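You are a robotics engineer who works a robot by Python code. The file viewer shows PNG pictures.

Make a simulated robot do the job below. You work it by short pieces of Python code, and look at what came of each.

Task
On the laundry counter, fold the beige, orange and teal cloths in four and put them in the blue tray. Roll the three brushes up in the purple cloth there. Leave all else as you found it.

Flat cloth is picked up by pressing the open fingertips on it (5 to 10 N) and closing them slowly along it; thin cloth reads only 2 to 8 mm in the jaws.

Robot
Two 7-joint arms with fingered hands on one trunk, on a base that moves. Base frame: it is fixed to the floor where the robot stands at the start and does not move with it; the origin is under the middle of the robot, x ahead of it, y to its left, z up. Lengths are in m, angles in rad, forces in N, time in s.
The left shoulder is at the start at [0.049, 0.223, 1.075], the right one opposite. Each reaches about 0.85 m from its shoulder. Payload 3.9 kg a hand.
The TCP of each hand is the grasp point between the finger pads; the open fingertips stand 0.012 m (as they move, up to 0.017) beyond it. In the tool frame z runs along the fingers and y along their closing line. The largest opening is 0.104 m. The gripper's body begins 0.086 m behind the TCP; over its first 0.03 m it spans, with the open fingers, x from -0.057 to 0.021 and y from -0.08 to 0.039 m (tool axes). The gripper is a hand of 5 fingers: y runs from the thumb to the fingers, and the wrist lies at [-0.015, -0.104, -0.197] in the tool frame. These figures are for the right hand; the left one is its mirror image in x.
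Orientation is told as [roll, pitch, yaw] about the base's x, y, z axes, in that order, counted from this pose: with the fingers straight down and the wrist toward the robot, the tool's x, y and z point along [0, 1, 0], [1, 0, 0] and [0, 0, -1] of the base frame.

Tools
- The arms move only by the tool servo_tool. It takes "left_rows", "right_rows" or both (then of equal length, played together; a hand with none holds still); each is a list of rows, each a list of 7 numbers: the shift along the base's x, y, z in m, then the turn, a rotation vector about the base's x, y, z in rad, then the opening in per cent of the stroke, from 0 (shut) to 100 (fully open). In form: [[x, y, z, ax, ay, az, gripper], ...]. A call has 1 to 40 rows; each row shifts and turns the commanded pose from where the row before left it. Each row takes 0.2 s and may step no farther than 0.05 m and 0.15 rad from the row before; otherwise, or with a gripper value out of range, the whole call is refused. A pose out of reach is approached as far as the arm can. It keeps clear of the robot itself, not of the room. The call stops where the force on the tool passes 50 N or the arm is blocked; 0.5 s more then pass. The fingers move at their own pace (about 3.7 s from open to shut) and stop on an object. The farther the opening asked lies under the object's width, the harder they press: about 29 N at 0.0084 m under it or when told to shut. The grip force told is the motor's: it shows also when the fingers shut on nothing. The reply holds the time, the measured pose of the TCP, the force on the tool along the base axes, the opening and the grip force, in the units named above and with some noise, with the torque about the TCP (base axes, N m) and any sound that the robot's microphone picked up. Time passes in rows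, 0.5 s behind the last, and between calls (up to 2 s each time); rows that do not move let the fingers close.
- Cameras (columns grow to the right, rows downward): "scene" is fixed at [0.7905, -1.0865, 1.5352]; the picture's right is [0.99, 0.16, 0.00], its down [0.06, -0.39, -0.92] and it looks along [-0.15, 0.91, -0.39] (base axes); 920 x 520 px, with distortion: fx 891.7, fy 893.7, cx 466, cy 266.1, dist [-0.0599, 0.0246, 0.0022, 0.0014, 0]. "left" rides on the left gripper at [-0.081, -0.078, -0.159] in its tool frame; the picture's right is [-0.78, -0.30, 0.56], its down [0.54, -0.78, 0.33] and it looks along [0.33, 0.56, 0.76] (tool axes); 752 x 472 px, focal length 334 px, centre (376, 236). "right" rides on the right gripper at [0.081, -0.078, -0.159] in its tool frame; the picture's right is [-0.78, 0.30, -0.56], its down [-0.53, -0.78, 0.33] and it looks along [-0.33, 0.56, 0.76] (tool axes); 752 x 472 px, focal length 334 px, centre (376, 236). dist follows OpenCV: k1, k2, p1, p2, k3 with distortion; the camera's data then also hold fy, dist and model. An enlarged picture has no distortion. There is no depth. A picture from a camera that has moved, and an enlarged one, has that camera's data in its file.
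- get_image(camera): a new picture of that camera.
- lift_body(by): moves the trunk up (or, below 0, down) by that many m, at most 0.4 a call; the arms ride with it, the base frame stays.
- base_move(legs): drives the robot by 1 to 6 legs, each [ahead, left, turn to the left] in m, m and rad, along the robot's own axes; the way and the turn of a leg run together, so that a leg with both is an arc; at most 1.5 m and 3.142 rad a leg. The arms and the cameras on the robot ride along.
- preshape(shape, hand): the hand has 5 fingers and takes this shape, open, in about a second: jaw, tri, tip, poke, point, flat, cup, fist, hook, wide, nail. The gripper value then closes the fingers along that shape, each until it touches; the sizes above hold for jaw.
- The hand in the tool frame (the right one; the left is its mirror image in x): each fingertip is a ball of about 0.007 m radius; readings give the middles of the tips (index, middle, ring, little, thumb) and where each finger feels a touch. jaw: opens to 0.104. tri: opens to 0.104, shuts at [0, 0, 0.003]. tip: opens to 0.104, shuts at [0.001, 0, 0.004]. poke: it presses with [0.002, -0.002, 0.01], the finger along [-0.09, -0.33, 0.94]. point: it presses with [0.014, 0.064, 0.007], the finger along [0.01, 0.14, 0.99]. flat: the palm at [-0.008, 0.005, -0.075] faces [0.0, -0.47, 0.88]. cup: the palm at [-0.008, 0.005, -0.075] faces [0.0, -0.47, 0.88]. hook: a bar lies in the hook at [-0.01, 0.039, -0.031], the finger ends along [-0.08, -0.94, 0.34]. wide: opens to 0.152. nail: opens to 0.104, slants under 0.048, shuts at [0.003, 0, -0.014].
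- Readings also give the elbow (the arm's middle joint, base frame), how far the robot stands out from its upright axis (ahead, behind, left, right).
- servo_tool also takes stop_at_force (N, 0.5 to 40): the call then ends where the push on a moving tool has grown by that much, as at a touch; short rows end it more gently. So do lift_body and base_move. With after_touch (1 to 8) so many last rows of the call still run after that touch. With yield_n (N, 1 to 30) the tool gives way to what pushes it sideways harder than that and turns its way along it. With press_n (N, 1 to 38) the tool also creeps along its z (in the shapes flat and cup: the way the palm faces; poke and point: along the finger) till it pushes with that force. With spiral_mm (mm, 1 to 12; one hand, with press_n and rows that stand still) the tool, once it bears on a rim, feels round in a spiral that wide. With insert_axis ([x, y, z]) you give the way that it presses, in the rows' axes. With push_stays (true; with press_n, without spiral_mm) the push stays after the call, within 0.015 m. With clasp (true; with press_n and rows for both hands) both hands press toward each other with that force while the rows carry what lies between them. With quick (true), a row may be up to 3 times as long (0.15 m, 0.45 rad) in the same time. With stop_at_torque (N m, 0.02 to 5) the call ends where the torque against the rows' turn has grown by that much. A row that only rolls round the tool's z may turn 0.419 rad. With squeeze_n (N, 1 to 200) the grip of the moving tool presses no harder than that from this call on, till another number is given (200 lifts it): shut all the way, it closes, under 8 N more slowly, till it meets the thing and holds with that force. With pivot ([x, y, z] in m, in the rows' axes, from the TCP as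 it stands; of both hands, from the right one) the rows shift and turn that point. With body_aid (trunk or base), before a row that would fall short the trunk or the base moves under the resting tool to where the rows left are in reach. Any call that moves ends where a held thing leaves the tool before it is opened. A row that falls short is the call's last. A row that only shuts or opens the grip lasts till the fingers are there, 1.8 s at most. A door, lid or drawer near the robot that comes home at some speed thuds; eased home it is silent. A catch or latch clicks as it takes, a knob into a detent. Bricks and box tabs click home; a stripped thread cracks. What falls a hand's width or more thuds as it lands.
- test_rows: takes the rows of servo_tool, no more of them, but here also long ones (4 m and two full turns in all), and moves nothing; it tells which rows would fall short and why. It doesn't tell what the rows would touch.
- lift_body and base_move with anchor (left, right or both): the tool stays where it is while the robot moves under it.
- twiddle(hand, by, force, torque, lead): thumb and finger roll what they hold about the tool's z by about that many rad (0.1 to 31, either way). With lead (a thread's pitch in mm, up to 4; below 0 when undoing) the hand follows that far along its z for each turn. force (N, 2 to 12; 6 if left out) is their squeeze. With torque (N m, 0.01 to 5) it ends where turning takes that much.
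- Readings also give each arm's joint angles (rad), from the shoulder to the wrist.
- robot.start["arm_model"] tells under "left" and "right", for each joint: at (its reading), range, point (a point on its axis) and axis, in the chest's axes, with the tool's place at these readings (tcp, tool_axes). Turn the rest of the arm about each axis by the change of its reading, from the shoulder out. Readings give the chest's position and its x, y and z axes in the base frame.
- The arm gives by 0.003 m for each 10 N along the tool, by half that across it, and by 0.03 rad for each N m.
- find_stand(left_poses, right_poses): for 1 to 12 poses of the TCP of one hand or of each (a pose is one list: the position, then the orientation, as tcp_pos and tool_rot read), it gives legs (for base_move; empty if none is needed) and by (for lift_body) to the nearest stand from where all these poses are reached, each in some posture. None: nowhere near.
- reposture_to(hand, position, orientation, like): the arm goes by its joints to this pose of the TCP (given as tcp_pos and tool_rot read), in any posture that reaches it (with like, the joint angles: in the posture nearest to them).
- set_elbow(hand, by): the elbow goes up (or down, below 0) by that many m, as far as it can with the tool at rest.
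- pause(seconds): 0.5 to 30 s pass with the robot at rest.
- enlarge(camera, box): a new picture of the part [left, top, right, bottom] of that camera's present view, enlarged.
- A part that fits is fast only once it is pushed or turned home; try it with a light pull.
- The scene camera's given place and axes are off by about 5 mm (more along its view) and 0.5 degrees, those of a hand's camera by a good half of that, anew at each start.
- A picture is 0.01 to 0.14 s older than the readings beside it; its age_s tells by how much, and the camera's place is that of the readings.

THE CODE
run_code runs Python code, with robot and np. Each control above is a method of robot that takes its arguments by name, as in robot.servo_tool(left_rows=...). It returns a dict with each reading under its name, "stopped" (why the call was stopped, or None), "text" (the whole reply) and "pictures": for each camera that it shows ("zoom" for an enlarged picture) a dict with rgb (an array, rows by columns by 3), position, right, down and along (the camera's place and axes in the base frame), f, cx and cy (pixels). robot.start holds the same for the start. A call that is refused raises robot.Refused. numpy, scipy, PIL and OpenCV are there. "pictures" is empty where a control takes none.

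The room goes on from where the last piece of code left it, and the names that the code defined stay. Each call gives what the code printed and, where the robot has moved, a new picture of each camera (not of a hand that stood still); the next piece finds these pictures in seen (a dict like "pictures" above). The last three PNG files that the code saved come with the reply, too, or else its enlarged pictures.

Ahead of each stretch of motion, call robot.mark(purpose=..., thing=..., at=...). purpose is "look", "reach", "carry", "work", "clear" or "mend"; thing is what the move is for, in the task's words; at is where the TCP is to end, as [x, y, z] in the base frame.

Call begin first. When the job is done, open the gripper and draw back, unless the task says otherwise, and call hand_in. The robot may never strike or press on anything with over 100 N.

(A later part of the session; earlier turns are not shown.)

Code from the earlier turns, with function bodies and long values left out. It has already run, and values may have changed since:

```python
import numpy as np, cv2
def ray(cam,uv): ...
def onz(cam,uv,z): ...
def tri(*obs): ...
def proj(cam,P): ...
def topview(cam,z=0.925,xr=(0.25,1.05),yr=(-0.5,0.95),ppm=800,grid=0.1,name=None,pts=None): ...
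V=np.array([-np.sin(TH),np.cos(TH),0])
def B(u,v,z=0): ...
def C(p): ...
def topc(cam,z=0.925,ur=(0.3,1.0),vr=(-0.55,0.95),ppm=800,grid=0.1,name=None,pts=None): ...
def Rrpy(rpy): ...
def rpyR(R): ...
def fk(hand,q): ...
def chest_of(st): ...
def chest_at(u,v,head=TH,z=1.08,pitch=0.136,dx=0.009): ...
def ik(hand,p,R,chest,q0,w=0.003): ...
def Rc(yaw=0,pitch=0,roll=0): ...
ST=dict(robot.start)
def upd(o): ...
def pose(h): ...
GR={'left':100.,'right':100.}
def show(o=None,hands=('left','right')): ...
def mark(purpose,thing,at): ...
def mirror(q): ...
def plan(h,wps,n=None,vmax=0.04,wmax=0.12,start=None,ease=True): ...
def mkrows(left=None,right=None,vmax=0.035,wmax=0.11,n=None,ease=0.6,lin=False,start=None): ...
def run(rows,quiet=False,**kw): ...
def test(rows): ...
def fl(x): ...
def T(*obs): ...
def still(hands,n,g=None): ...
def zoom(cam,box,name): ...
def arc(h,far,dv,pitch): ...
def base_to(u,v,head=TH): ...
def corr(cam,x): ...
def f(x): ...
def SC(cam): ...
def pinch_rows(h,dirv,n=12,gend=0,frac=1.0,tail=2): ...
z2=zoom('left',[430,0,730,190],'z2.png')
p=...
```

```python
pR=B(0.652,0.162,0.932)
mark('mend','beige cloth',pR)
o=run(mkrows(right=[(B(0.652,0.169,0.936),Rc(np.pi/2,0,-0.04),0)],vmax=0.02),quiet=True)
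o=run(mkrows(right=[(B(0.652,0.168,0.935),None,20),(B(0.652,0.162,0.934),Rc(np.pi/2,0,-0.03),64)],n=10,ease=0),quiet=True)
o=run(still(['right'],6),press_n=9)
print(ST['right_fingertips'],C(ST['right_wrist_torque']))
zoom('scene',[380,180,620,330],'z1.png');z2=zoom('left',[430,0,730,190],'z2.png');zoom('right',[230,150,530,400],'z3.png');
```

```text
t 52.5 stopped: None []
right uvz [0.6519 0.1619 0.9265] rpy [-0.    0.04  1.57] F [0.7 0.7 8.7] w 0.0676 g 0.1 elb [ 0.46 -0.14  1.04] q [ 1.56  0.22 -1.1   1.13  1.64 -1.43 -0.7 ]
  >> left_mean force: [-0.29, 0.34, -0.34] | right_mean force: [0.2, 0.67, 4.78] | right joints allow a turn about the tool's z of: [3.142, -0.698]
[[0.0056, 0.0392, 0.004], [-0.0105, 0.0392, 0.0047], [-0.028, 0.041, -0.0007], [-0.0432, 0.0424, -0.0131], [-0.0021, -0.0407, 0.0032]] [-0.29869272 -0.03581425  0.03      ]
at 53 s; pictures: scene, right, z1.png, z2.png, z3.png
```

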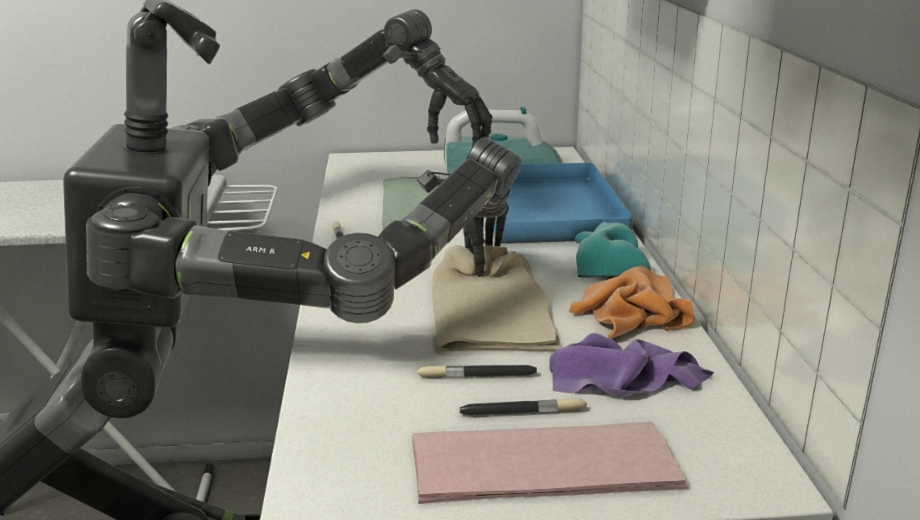

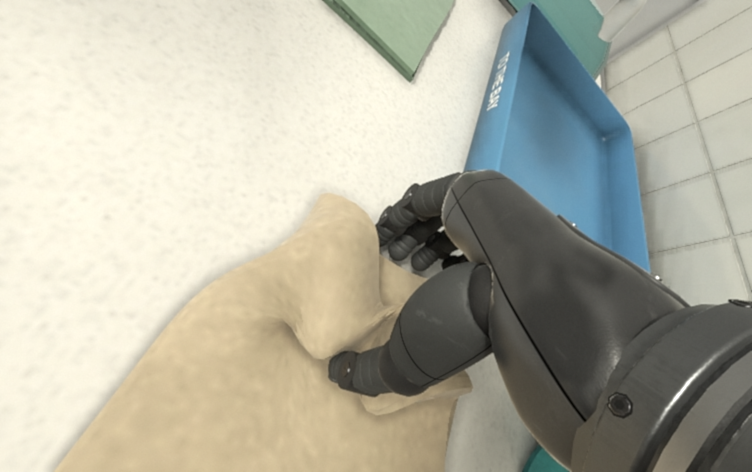

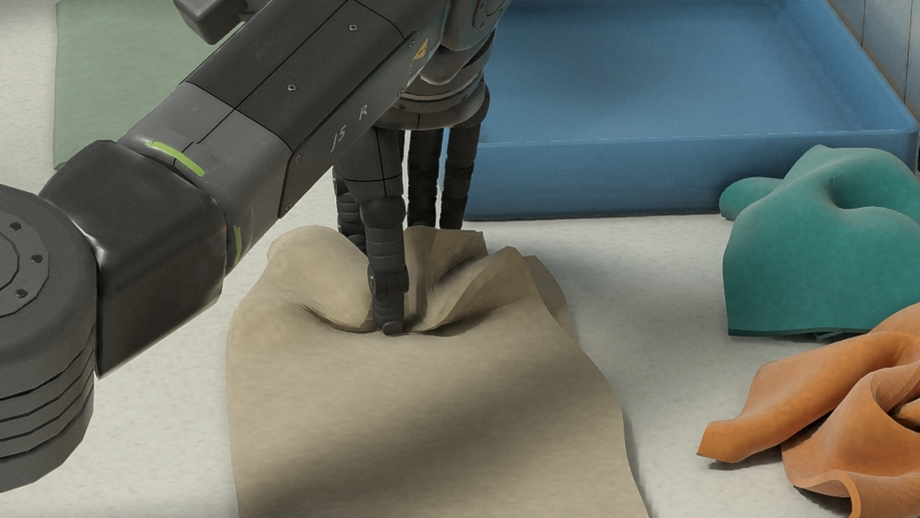

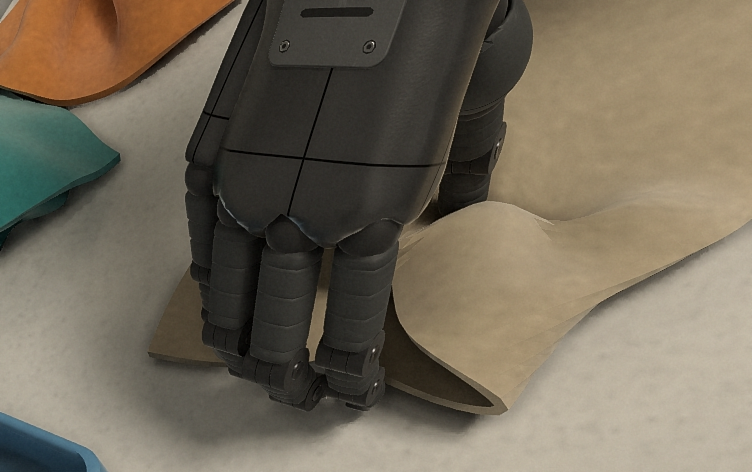

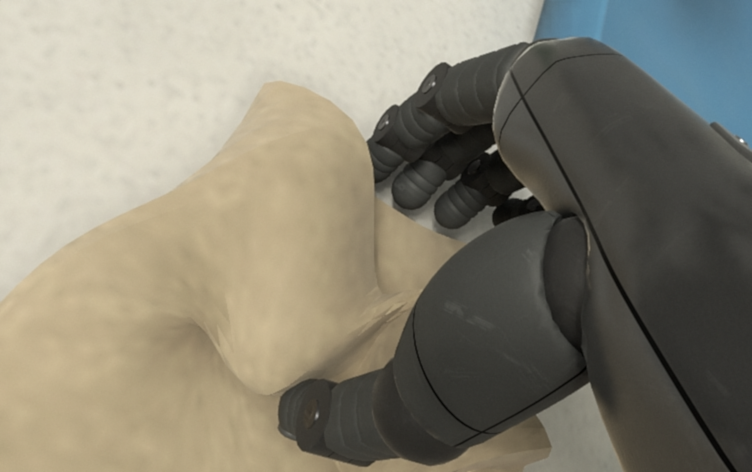

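```python
p=pose('right')[0]
mark('mend','beige cloth',p+B(0,0.025,0.05))
o=run(mkrows(right=[(p+B(0,0.003,0.012),),(p+B(0,0.025,0.05),)],vmax=0.015))
zoom('scene',[380,180,620,330],'z1.png');z2=zoom('left',[430,0,730,190],'z2.png');zoom('right',[230,150,530,400],'z3.png');
```

```text
t 54.0 stopped: None []
right uvz [0.6523 0.1868 0.9717] rpy [0.   0.03 1.57] F [-0.2  0.1  0.1] w 0.0676 g 0.0 elb [ 0.46 -0.11  1.06] q [ 1.65  0.13 -1.07  1.04  1.66 -1.48 -0.67]
  >> right joints allow a turn about the tool's z of: [2.793, -0.524]
at 54 s; pictures: scene, right, z1.png, z2.png, z3.png
```

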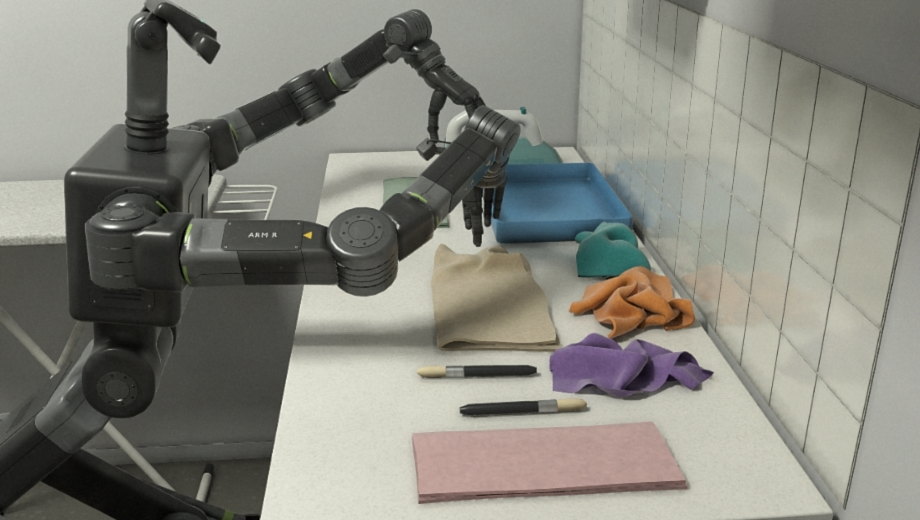

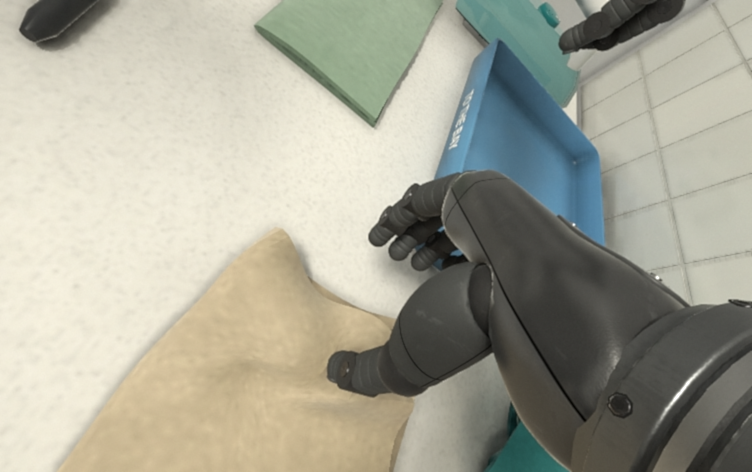

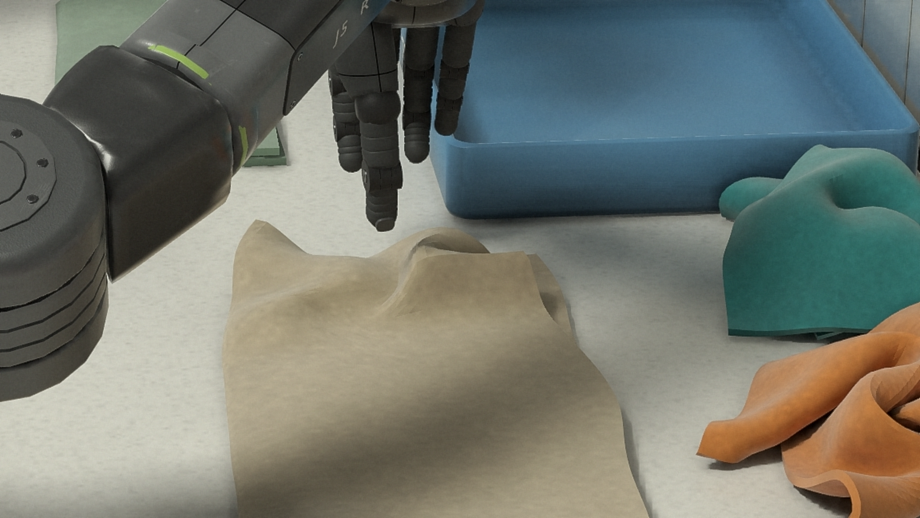

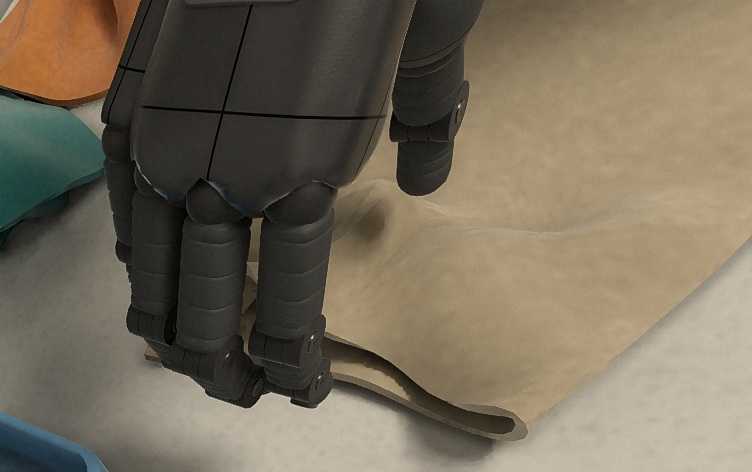

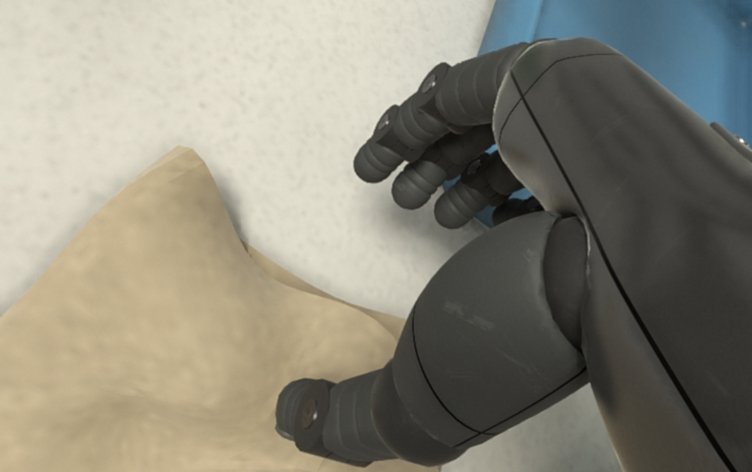

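```python
o=upd(robot.pause(seconds=1.5))
z1=zoom('scene',[420,225,570,300],'z1.png');z2=zoom('left',[430,30,680,190],'z2.png');z3=zoom('right',[150,200,480,472],'z3.png');
```

```text
at 56 s; pictures: scene, z1.png, z2.png, z3.png
```

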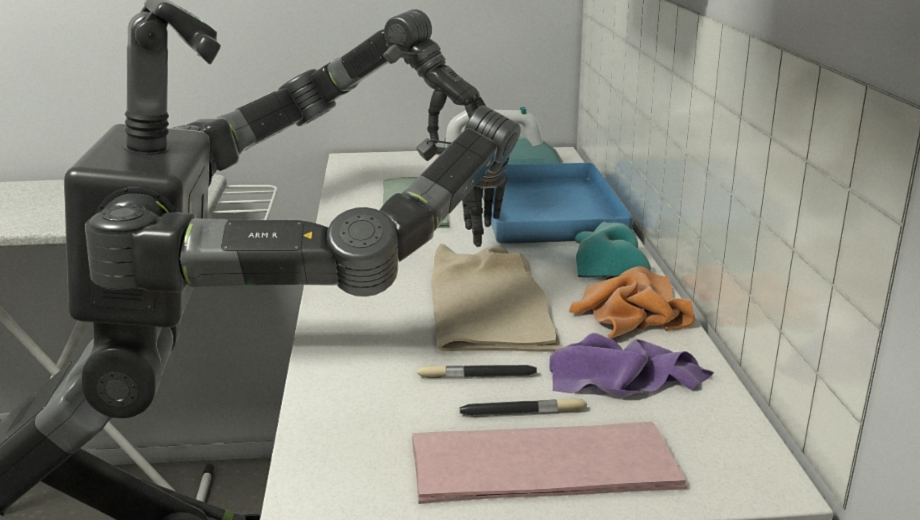

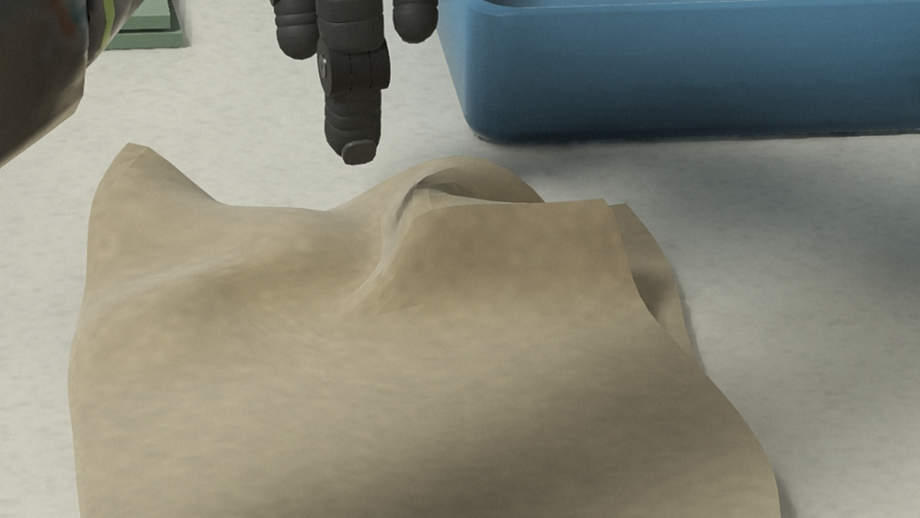

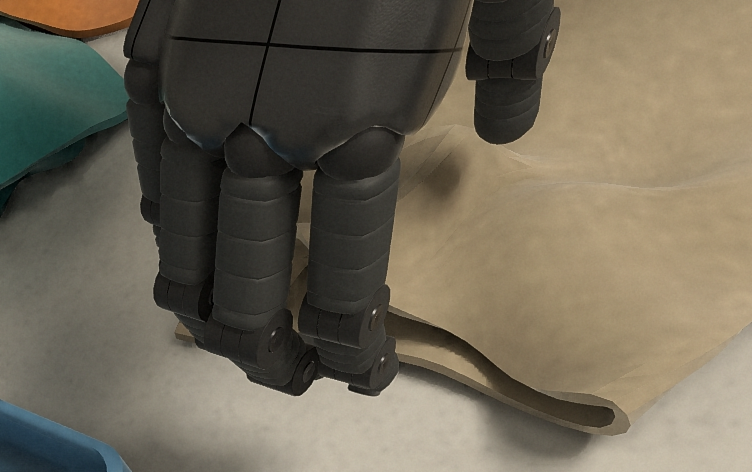

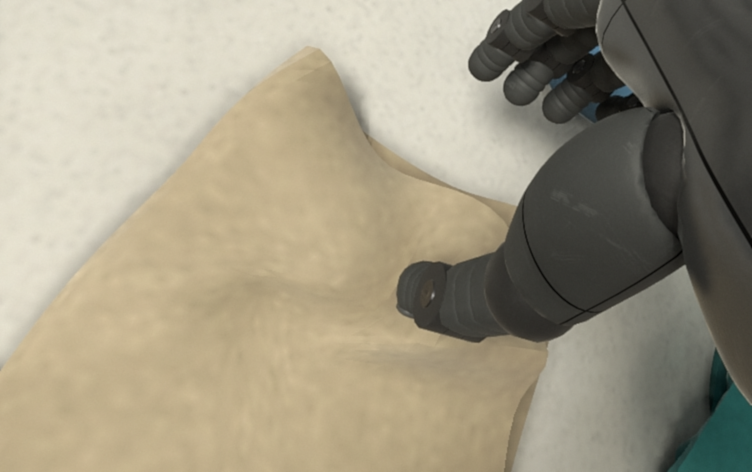

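```python
z1c=SC(z1)
print('near corner',T((z1c,(133,145)),(z3,(315,47)),(z2,(622,432))))
print('top far corner',T((z1c,(603,200)),(z3,(548,344))))
print('bottom far corner',np.round(C(onz(z1c,(627,205),0.914)),4),np.round(C(onz(z2,(177,333),0.914)),4))
print('mid edge',np.round(C(onz(z3,(370,137),0.914)),4),np.round(C(onz(z3,(515,208),0.914)),4),np.round(C(onz(z2,(410,362),0.914)),4))
for tl in (0,-0.1,-0.2):
    rows=mkrows(left=[(B(0.60,0.20,0.99),Rc(-np.pi/2),55),(B(0.60,0.19,0.93),),(B(0.60,0.04,1.04),),(B(0.60,-0.08,0.95),Rc(-np.pi/2,0,0.2))],
            right=[(B(0.715,0.17,0.99),Rc(np.pi/2,tl),55),(B(0.715,0.17,0.93),),(B(0.715,0.04,1.04),),(B(0.715,-0.08,0.95),Rc(np.pi/2,tl,0.2))])
    test(rows)
```

```text
near corner (array([0.592 , 0.213 , 0.9385]), [0.003, 0.0018, 0.0026])
top far corner (array([0.7216, 0.1544, 0.9424]), [0.0005, 0.0005])
bottom far corner [0.7389 0.2159 0.914 ] [0.7401 0.2109 0.914 ]
mid edge [0.6316 0.2018 0.914 ] [0.7082 0.2077 0.914 ] [0.6577 0.1986 0.914 ]
25 rows: every row is in reach
left fingertips at the last pose, as now bent (base frame): [[0.606, 0.032, 0.937], [0.622, 0.036, 0.937], [0.639, 0.039, 0.941], [0.654, 0.039, 0.953], [0.59, 0.116, 0.955]]
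right fingertips at the last pose, as now bent (base frame): [[0.696, 0.14, 0.954], [0.712, 0.144, 0.954], [0.729, 0.149, 0.958], [0.743, 0.152, 0.971], [0.722, 0.065, 0.939]]
25 rows: every row is in reach
left fingertips at the last pose, as now bent (base frame): [[0.606, 0.032, 0.937], [0.622, 0.036, 0.937], [0.639, 0.039, 0.941], [0.654, 0.039, 0.953], [0.59, 0.116, 0.955]]
right fingertips at the last pose, as now bent (base frame): [[0.696, 0.14, 0.953], [0.713, 0.144, 0.955], [0.729, 0.148, 0.961], [0.742, 0.151, 0.975], [0.722, 0.065, 0.939]]
25 rows: every row is in reach
left fingertips at the last pose, as now bent (base frame): [[0.606, 0.032, 0.937], [0.622, 0.036, 0.937], [0.639, 0.039, 0.941], [0.654, 0.039, 0.953], [0.59, 0.116, 0.955]]
right fingertips at the last pose, as now bent (base frame): [[0.697, 0.14, 0.953], [0.713, 0.144, 0.956], [0.728, 0.148, 0.964], [0.74, 0.15, 0.979], [0.722, 0.065, 0.939]]
at 56 s; pictures: scene
```

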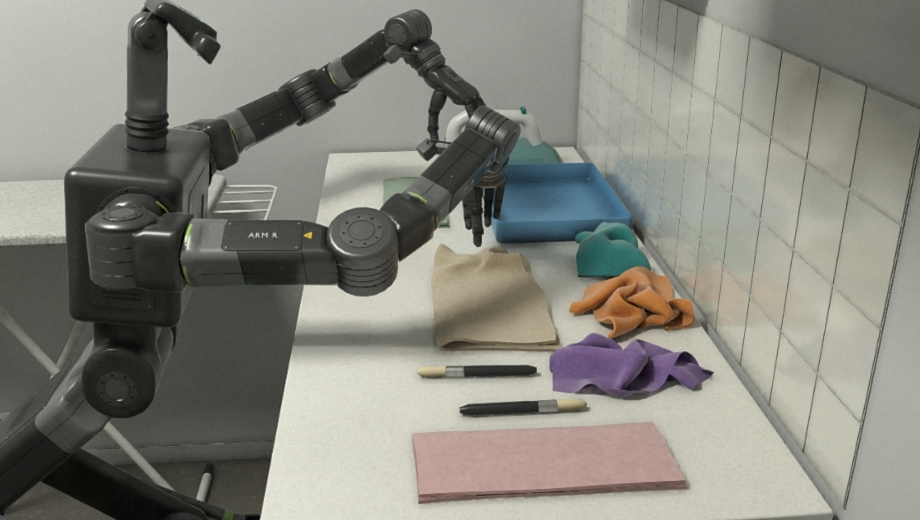

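```python
pR=B(0.715,0.135,1.005)
mark('mend','beige cloth',pR)
o=run(mkrows(right=[(pR,Rc(np.pi/2,0,0),50)],vmax=0.025))
z1=zoom('scene',[420,215,590,310],'z1.png');z2=zoom('left',[430,30,680,190],'z2.png');z3=zoom('right',[180,150,520,400],'z3.png');
```

```text
t 57.0 stopped: None []
right uvz [0.7158 0.1348 1.0051] rpy [-0.    0.    1.57] F [-0.1  0.2 -0.1] w 0.0516 g 0.1 elb [ 0.46 -0.08  1.11] q [ 1.78  0.04 -1.01  0.54  1.68 -1.59 -1.02]
  >> right joints allow a turn about the tool's z of: [2.793, 0.0]
at 57 s; pictures: scene, right, z1.png, z2.png, z3.png
```

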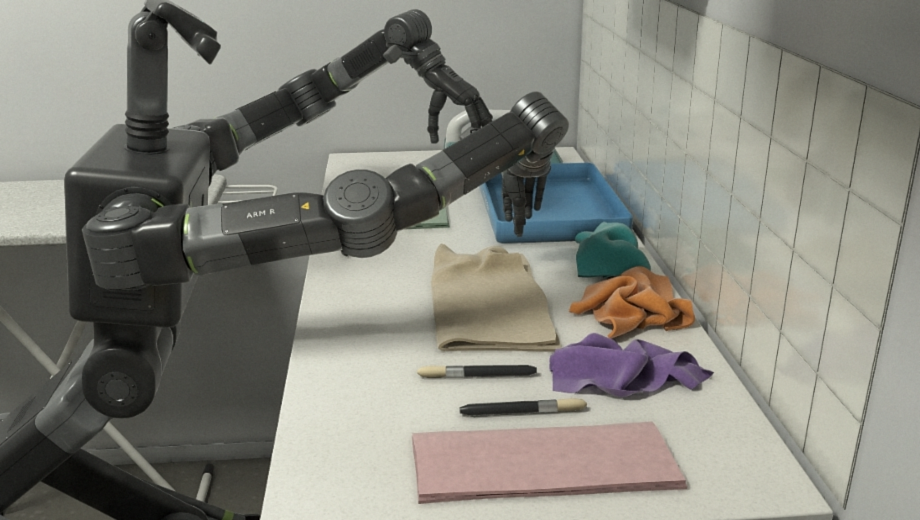

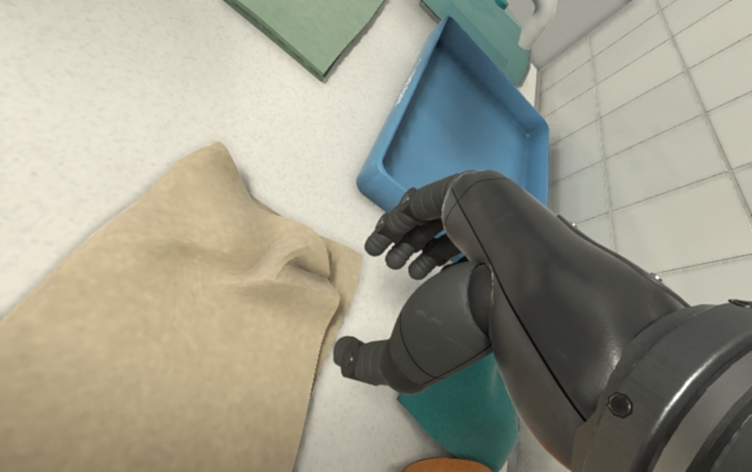

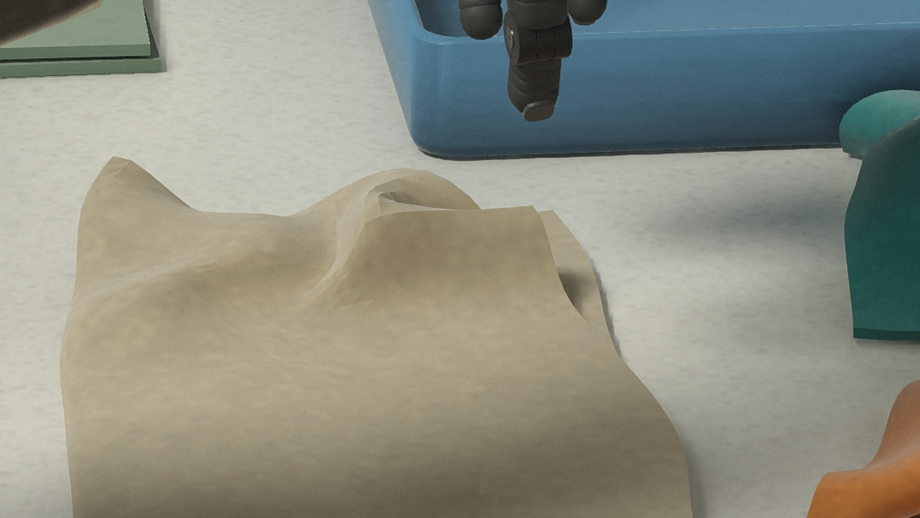

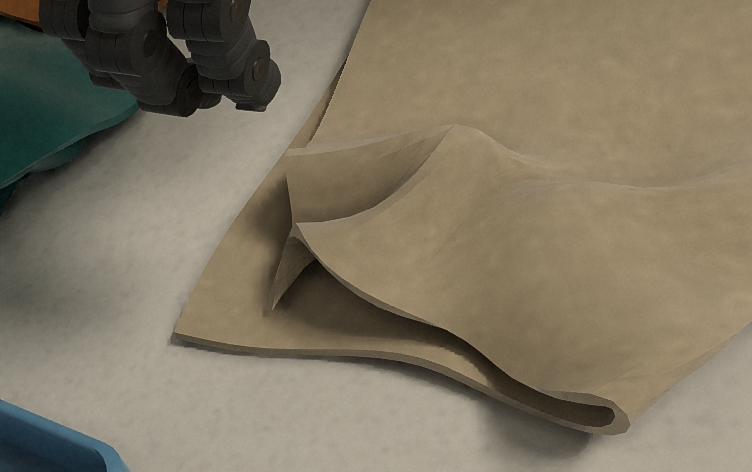

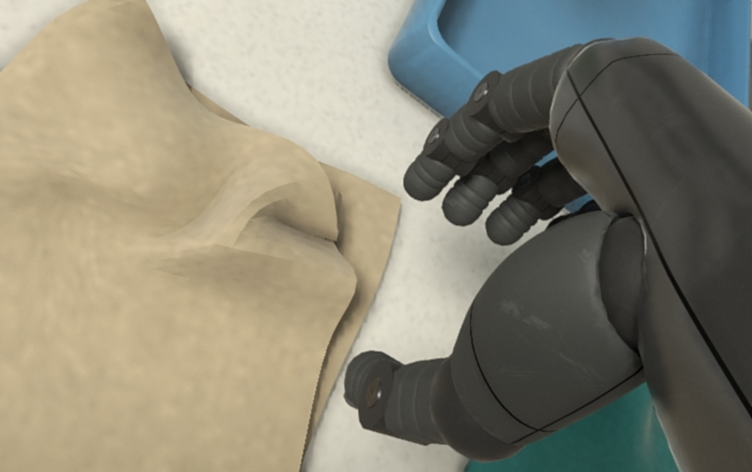

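```python
z1c=SC(z1)
print('hump',T((z2,(287,150)),(z3,(355,283)),(z1c,(535,208))))
print('cross',T((z2,(297,225)),(z3,(337,240))))
print('apex',T((z2,(455,126)),(z3,(232,243)),(z1c,(378,197))))
print('corner',np.round(C(onz(z2,(268,315),0.917)),4))
print('near corner',T((z2,(622,432)),(seen['right'],(218,143)),(z1c,(118,158))))
zoom('right',[150,100,330,300],'z3.png');
```

```text
hump (array([0.7223, 0.1502, 0.9437]), [0.0009, 0.0002, 0.0009])
cross (array([0.7124, 0.1683, 0.9299]), [0.0004, 0.0004])
apex (array([0.6708, 0.1389, 0.9523]), [0.0016, 0.0022, 0.0019])
corner [0.7095 0.1965 0.917 ]
near corner (array([0.5917, 0.2128, 0.9383]), [0.0025, 0.0024, 0.0036])
at 57 s; pictures: z3.png
```

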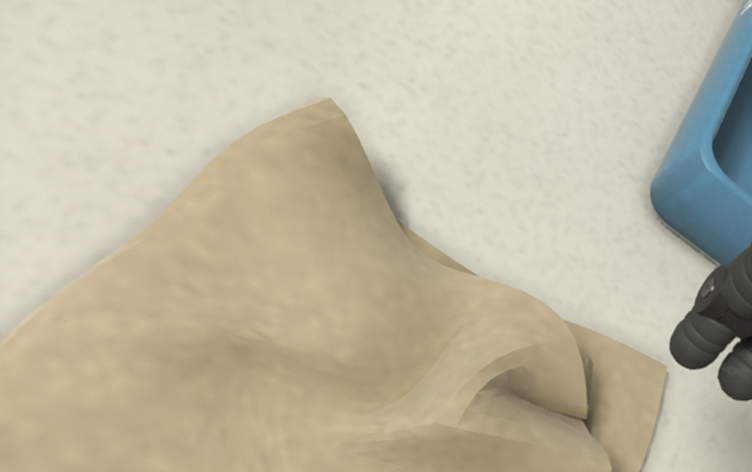

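```python
pL=B(0.602,0.195,0.930);pR=B(0.711,0.147,0.940)
RL=Rc(-np.pi/2,0,-0.1)
rows=mkrows(left=[(B(0.603,0.215,1.0),Rc(-1.45,0,-0.07),46),(pL,RL,46)],right=[(B(0.712,0.145,0.99),None,32),(pR,Rc(np.pi/2),28)],vmax=0.03)
test(rows)
mark('reach','beige cloth',pL)
o=run(rows,stop_at_force=None) if False else run(rows)
z1=zoom('scene',[400,200,600,320],'z1.png')
```

```text
13 rows: every row is in reach
left fingertips at the last pose, as now bent (base frame): [[0.539, 0.297, 0.93], [0.555, 0.301, 0.93], [0.572, 0.305, 0.934], [0.585, 0.308, 0.947], [0.523, 0.382, 0.922]]
right fingertips at the last pose, as now bent (base frame): [[0.636, 0.352, 0.936], [0.652, 0.356, 0.936], [0.667, 0.361, 0.94], [0.682, 0.367, 0.952], [0.658, 0.289, 0.937]]
t 60.0 stopped: None []
left uvz [0.602  0.1942 0.9302] rpy [ 0.   -0.1  -1.57] F [-0.3 -0.1  0.3] w 0.0476 g 0.1 elb [0.41 0.53 1.03] q [ 1.52  0.58 -1.14  1.52  1.85 -1.3  -0.7 ]
right uvz [0.71   0.1467 0.9407] rpy [-0.    0.    1.57] F [-0.1 -0.1  0.6] w 0.0294 g 0.1 elb [ 0.46 -0.1   1.07] q [ 1.65  0.09 -1.06  0.71  1.68 -1.48 -0.97]
  >> left joints allow a turn about the tool's z of: [2.094, -3.665] | right joints allow a turn about the tool's z of: [2.793, -0.175]
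at 60 s; pictures: scene, right, left, z1.png
```

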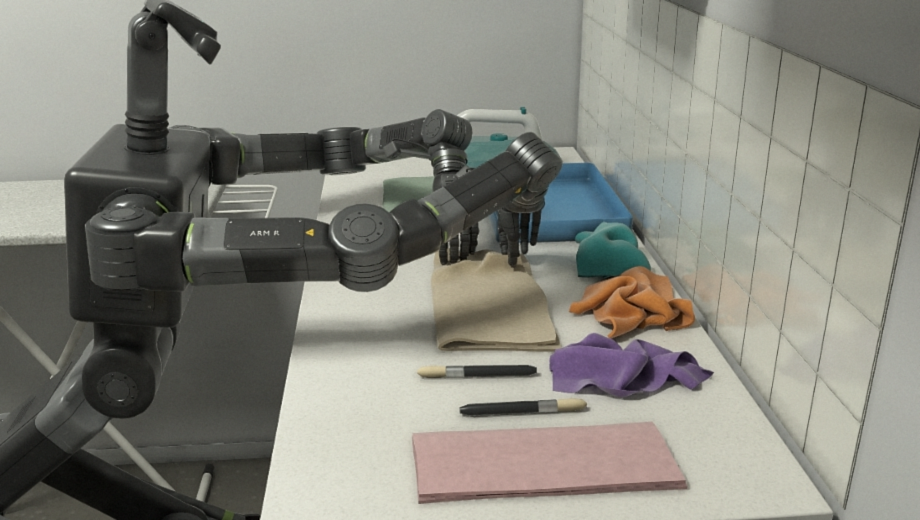

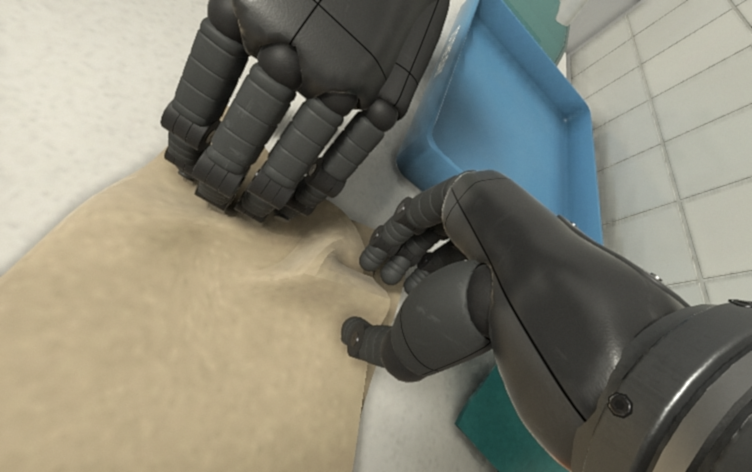

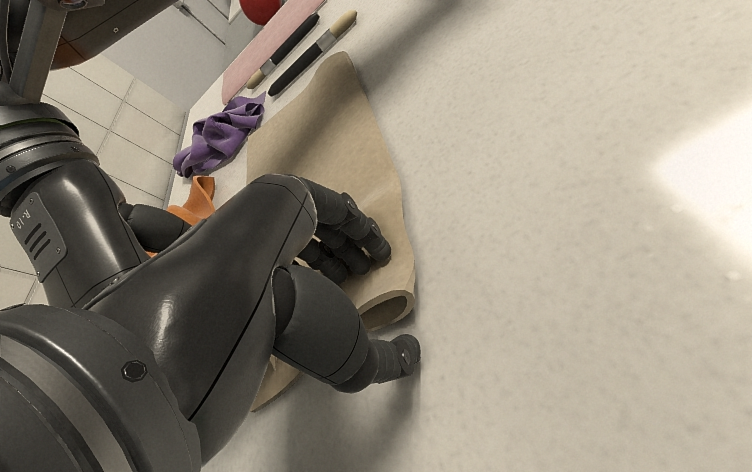

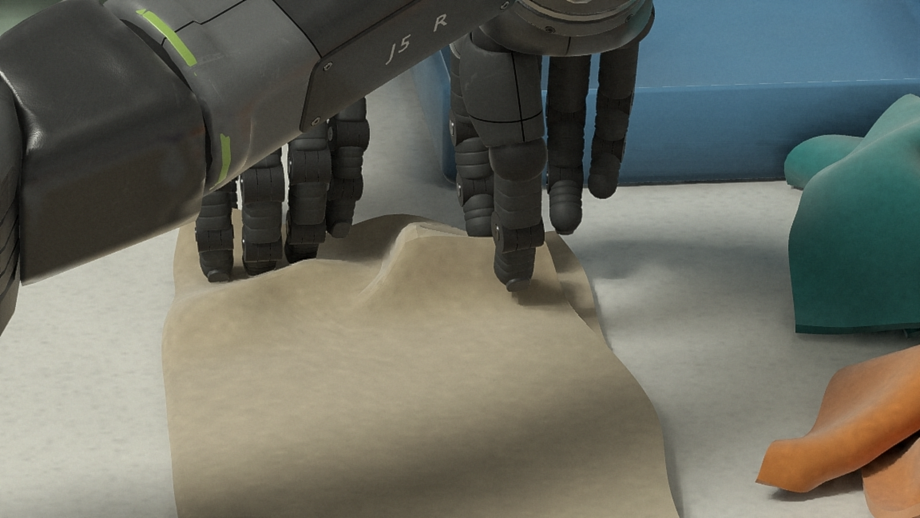

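```python
mark('work','beige cloth',pose('left')[0]-0.018*V)
a=pinch_rows('left',-V,n=10,tail=1)['left_rows'];b=pinch_rows('right',V*0,n=10,tail=1)['right_rows']
rows={'left_rows':[[0,0,-0.002,0,0,0,46]]*2+a,'right_rows':[[0,0,-0.002,0,0,0,28]]*2+b}
o=run(rows,squeeze_n=12)
print(ST['left_fingertips'],ST['right_fingertips'])
z1=zoom('scene',[400,200,600,320],'z1.png');zoom('left',[280,180,520,400],'z2.png');zoom('right',[230,150,530,400],'z3.png');
```

```text
t 63.4 stopped: None []
left uvz [0.6024 0.175  0.928 ] rpy [ 0.01 -0.1  -1.57] F [-0.5 -0.7  3. ] w 0.0066 g 12.3 elb [0.42 0.51 1.03] q [ 1.52  0.53 -1.15  1.5   1.83 -1.28 -0.67]
right uvz [0.7106 0.1465 0.9368] rpy [-0.    0.    1.57] F [-0.3  0.4  0.7] w 0.0122 g 11.8 elb [ 0.46 -0.1   1.06] q [ 1.64  0.09 -1.06  0.71  1.67 -1.48 -0.97]
  >> left_mean force: [-0.03, -0.66, 2.79] | right_mean force: [-0.19, 0.39, 0.71] | left joints allow a turn about the tool's z of: [2.094, -3.665] | right joints allow a turn about the tool's z of: [2.443, -0.175]
[[-0.006, 0.0093, 0.0039], [0.0114, 0.0109, 0.0032], [0.0278, 0.0065, 0.0009], [0.0437, 0.0072, -0.0116], [-0.0003, -0.0087, 0.002]] [[0.0071, 0.0105, 0.0027], [-0.0115, 0.0119, 0.0033], [-0.0278, 0.0087, -0.0001], [-0.0429, 0.0107, -0.0122], [0.0011, -0.0072, 0.0014]]
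at 63 s; pictures: scene, right, left, z1.png, z2.png, z3.png
```

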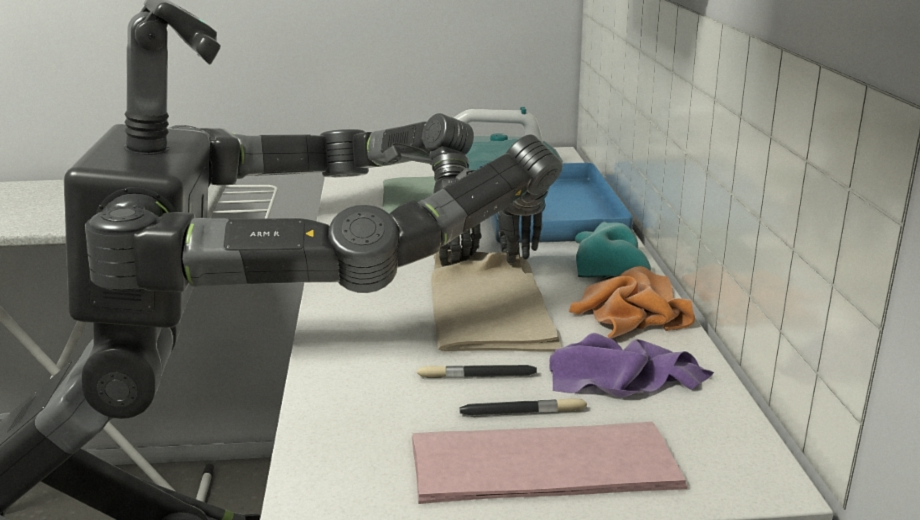

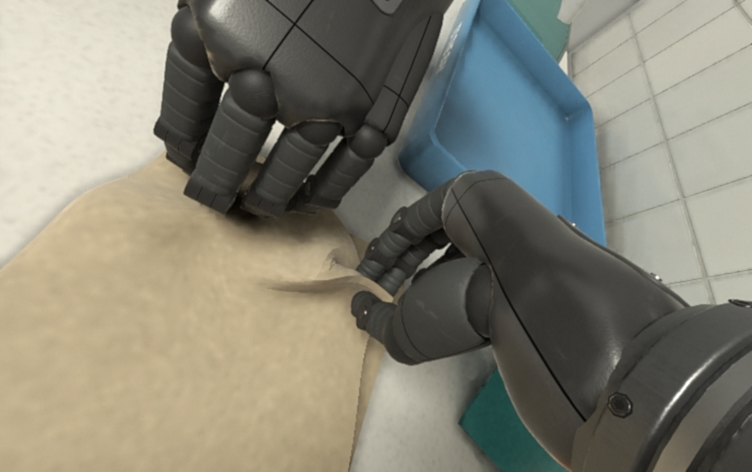

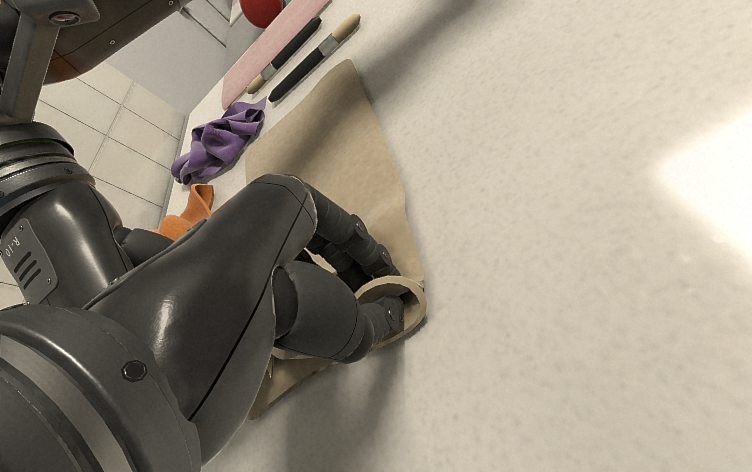

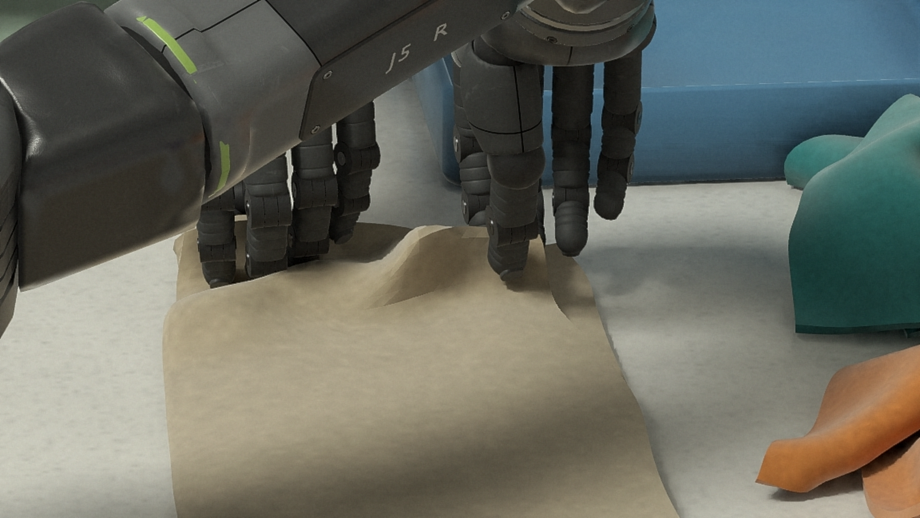

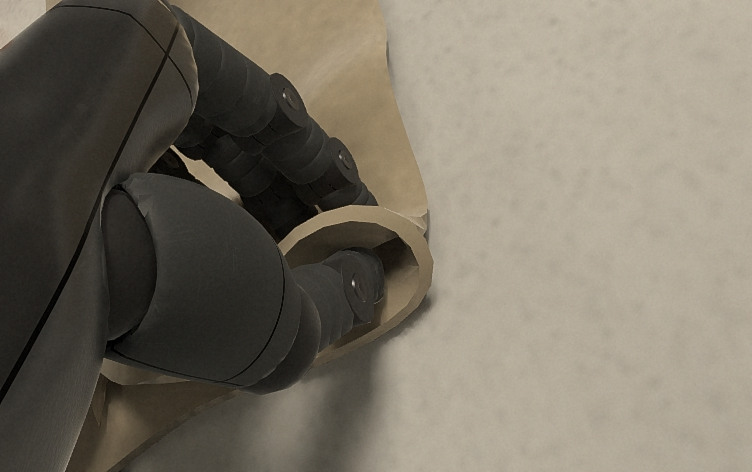

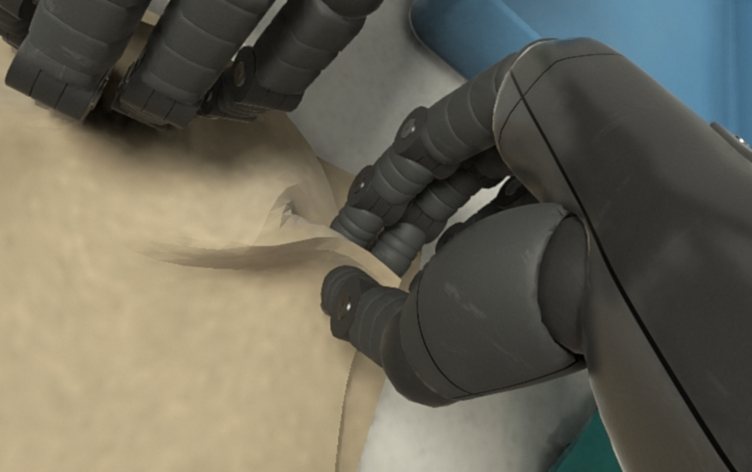

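```python
pl,pr=pose('left')[0],pose('right')[0]
mark('mend','beige cloth',pr+B(0.019,0.005,0.02))
rows=mkrows(left=[(pl+B(-0.004,0,0.012),),(pl+B(-0.015,0.003,0.018),)],right=[(pr+B(0.005,0,0.014),Rc(np.pi/2,-0.05)),(pr+B(0.019,0.005,0.02),Rc(np.pi/2,-0.12))],n=7,ease=0.3)
test(rows)
o=run(rows,stop_at_force=5)
z1=zoom('scene',[400,200,600,320],'z1.png');zoom('left',[200,230,500,472],'z2.png');zoom('right',[230,150,530,400],'z3.png');
```

```text
7 rows: every row is in reach
left fingertips at the last pose, as now bent (base frame): [[0.52, 0.31, 0.941], [0.537, 0.313, 0.942], [0.552, 0.322, 0.943], [0.566, 0.326, 0.956], [0.521, 0.328, 0.941]]
right fingertips at the last pose, as now bent (base frame): [[0.659, 0.34, 0.952], [0.675, 0.345, 0.954], [0.691, 0.346, 0.959], [0.704, 0.352, 0.973], [0.668, 0.324, 0.955]]
t 65.8 stopped: None []
left uvz [0.587  0.1784 0.9442] rpy [ 0.   -0.1  -1.57] F [ 0.1 -0.  -0.3] w 0.0048 g 12.4 elb [0.41 0.52 1.03] q [ 1.53  0.56 -1.13  1.57  1.84 -1.3  -0.61]
right uvz [0.7297 0.1518 0.9564] rpy [-0.12 -0.    1.57] F [-0.8  0.1 -0.3] w 0.012 g 12.7 elb [ 0.46 -0.09  1.07] q [ 1.67  0.08 -1.05  0.72  1.63 -1.42 -1.01]
  >> left joints allow a turn about the tool's z of: [2.269, -3.84] | right joints allow a turn about the tool's z of: [2.269, -0.175]
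at 66 s; pictures: scene, right, left, z1.png, z2.png, z3.png
```

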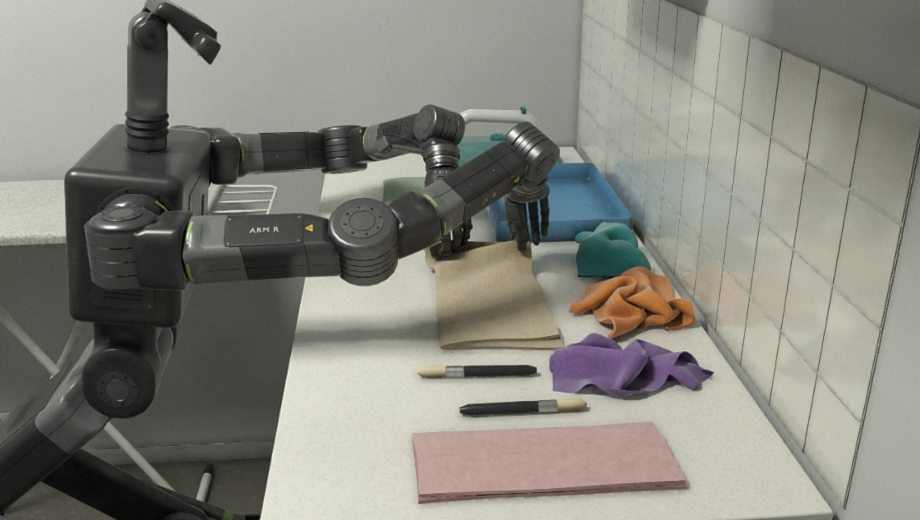

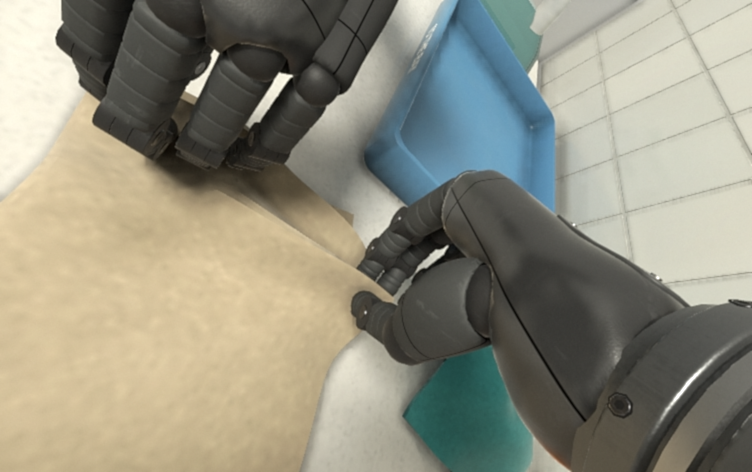

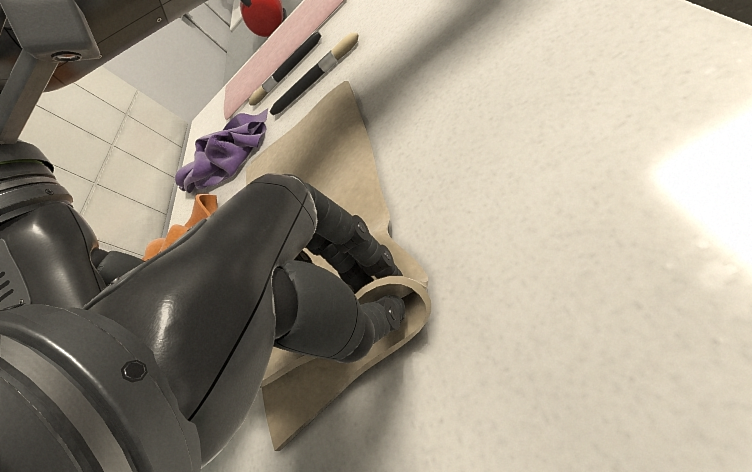

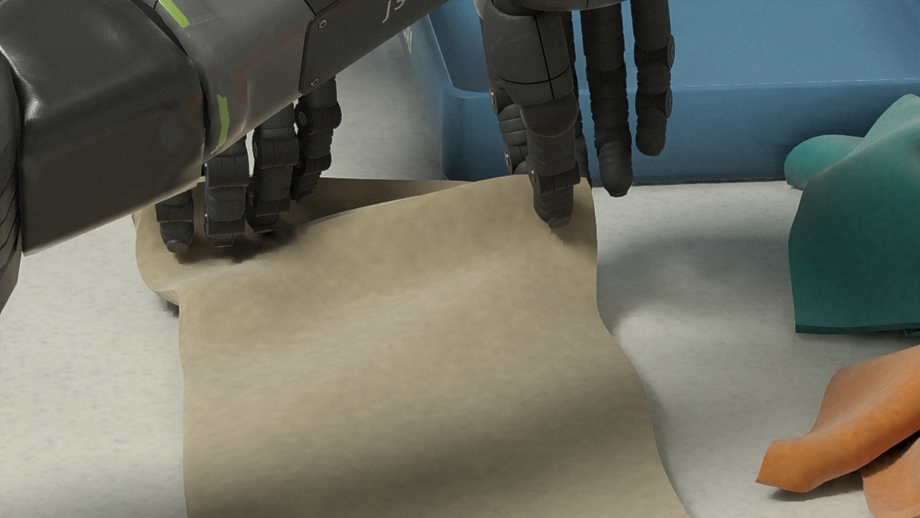

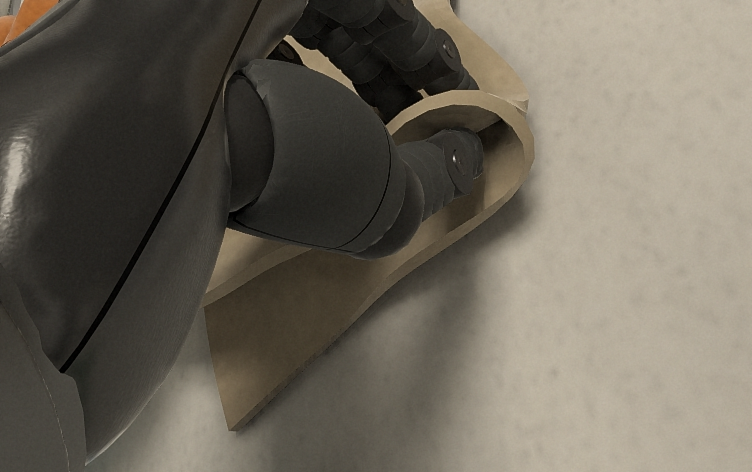

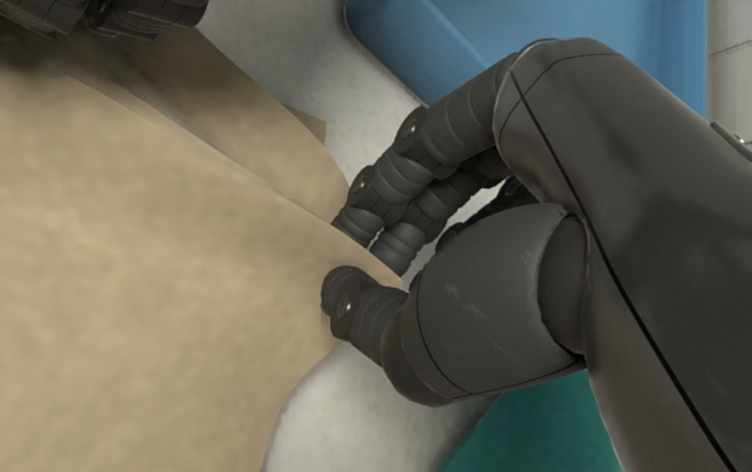

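```python
print('bottom far corner',np.round(C(onz(seen['left'],(275,452),0.914)),4),np.round(C(onz(seen['right'],(353,214),0.914)),4))
pl,pr=pose('left')[0],pose('right')[0]
mark('mend','beige cloth',B(0.72,0.155,0.985))
rows=mkrows(left=[(B(0.592,0.182,0.934),)],right=[(B(0.727,0.152,0.938),Rc(np.pi/2,-0.04))],n=4)
o=run(rows,quiet=True)
rows=mkrows(right=[(B(0.727,0.156,0.943),None,18),(B(0.722,0.165,0.985),Rc(np.pi/2),45)],n=8,ease=0)
o=run(rows)
z1=zoom('scene',[400,200,600,320],'z1.png');z2=zoom('left',[200,230,500,472],'z2.png');z3=zoom('right',[180,150,520,400],'z3.png');
```

```text
bottom far corner [0.7156 0.2218 0.914 ] [0.7169 0.225  0.914 ]
t 69.5 stopped: None []
right uvz [0.7223 0.166  0.9855] rpy [0.   0.01 1.57] F [-0.2 -0.1  0.1] w 0.045 g 0.0 elb [ 0.46 -0.04  1.12] q [ 1.83 -0.08 -1.22  0.34  1.87 -1.52 -1.1 ]
  >> right joints allow a turn about the tool's z of: [2.618, 0.0]
at 70 s; pictures: scene, right, left, z1.png, z2.png, z3.png
```

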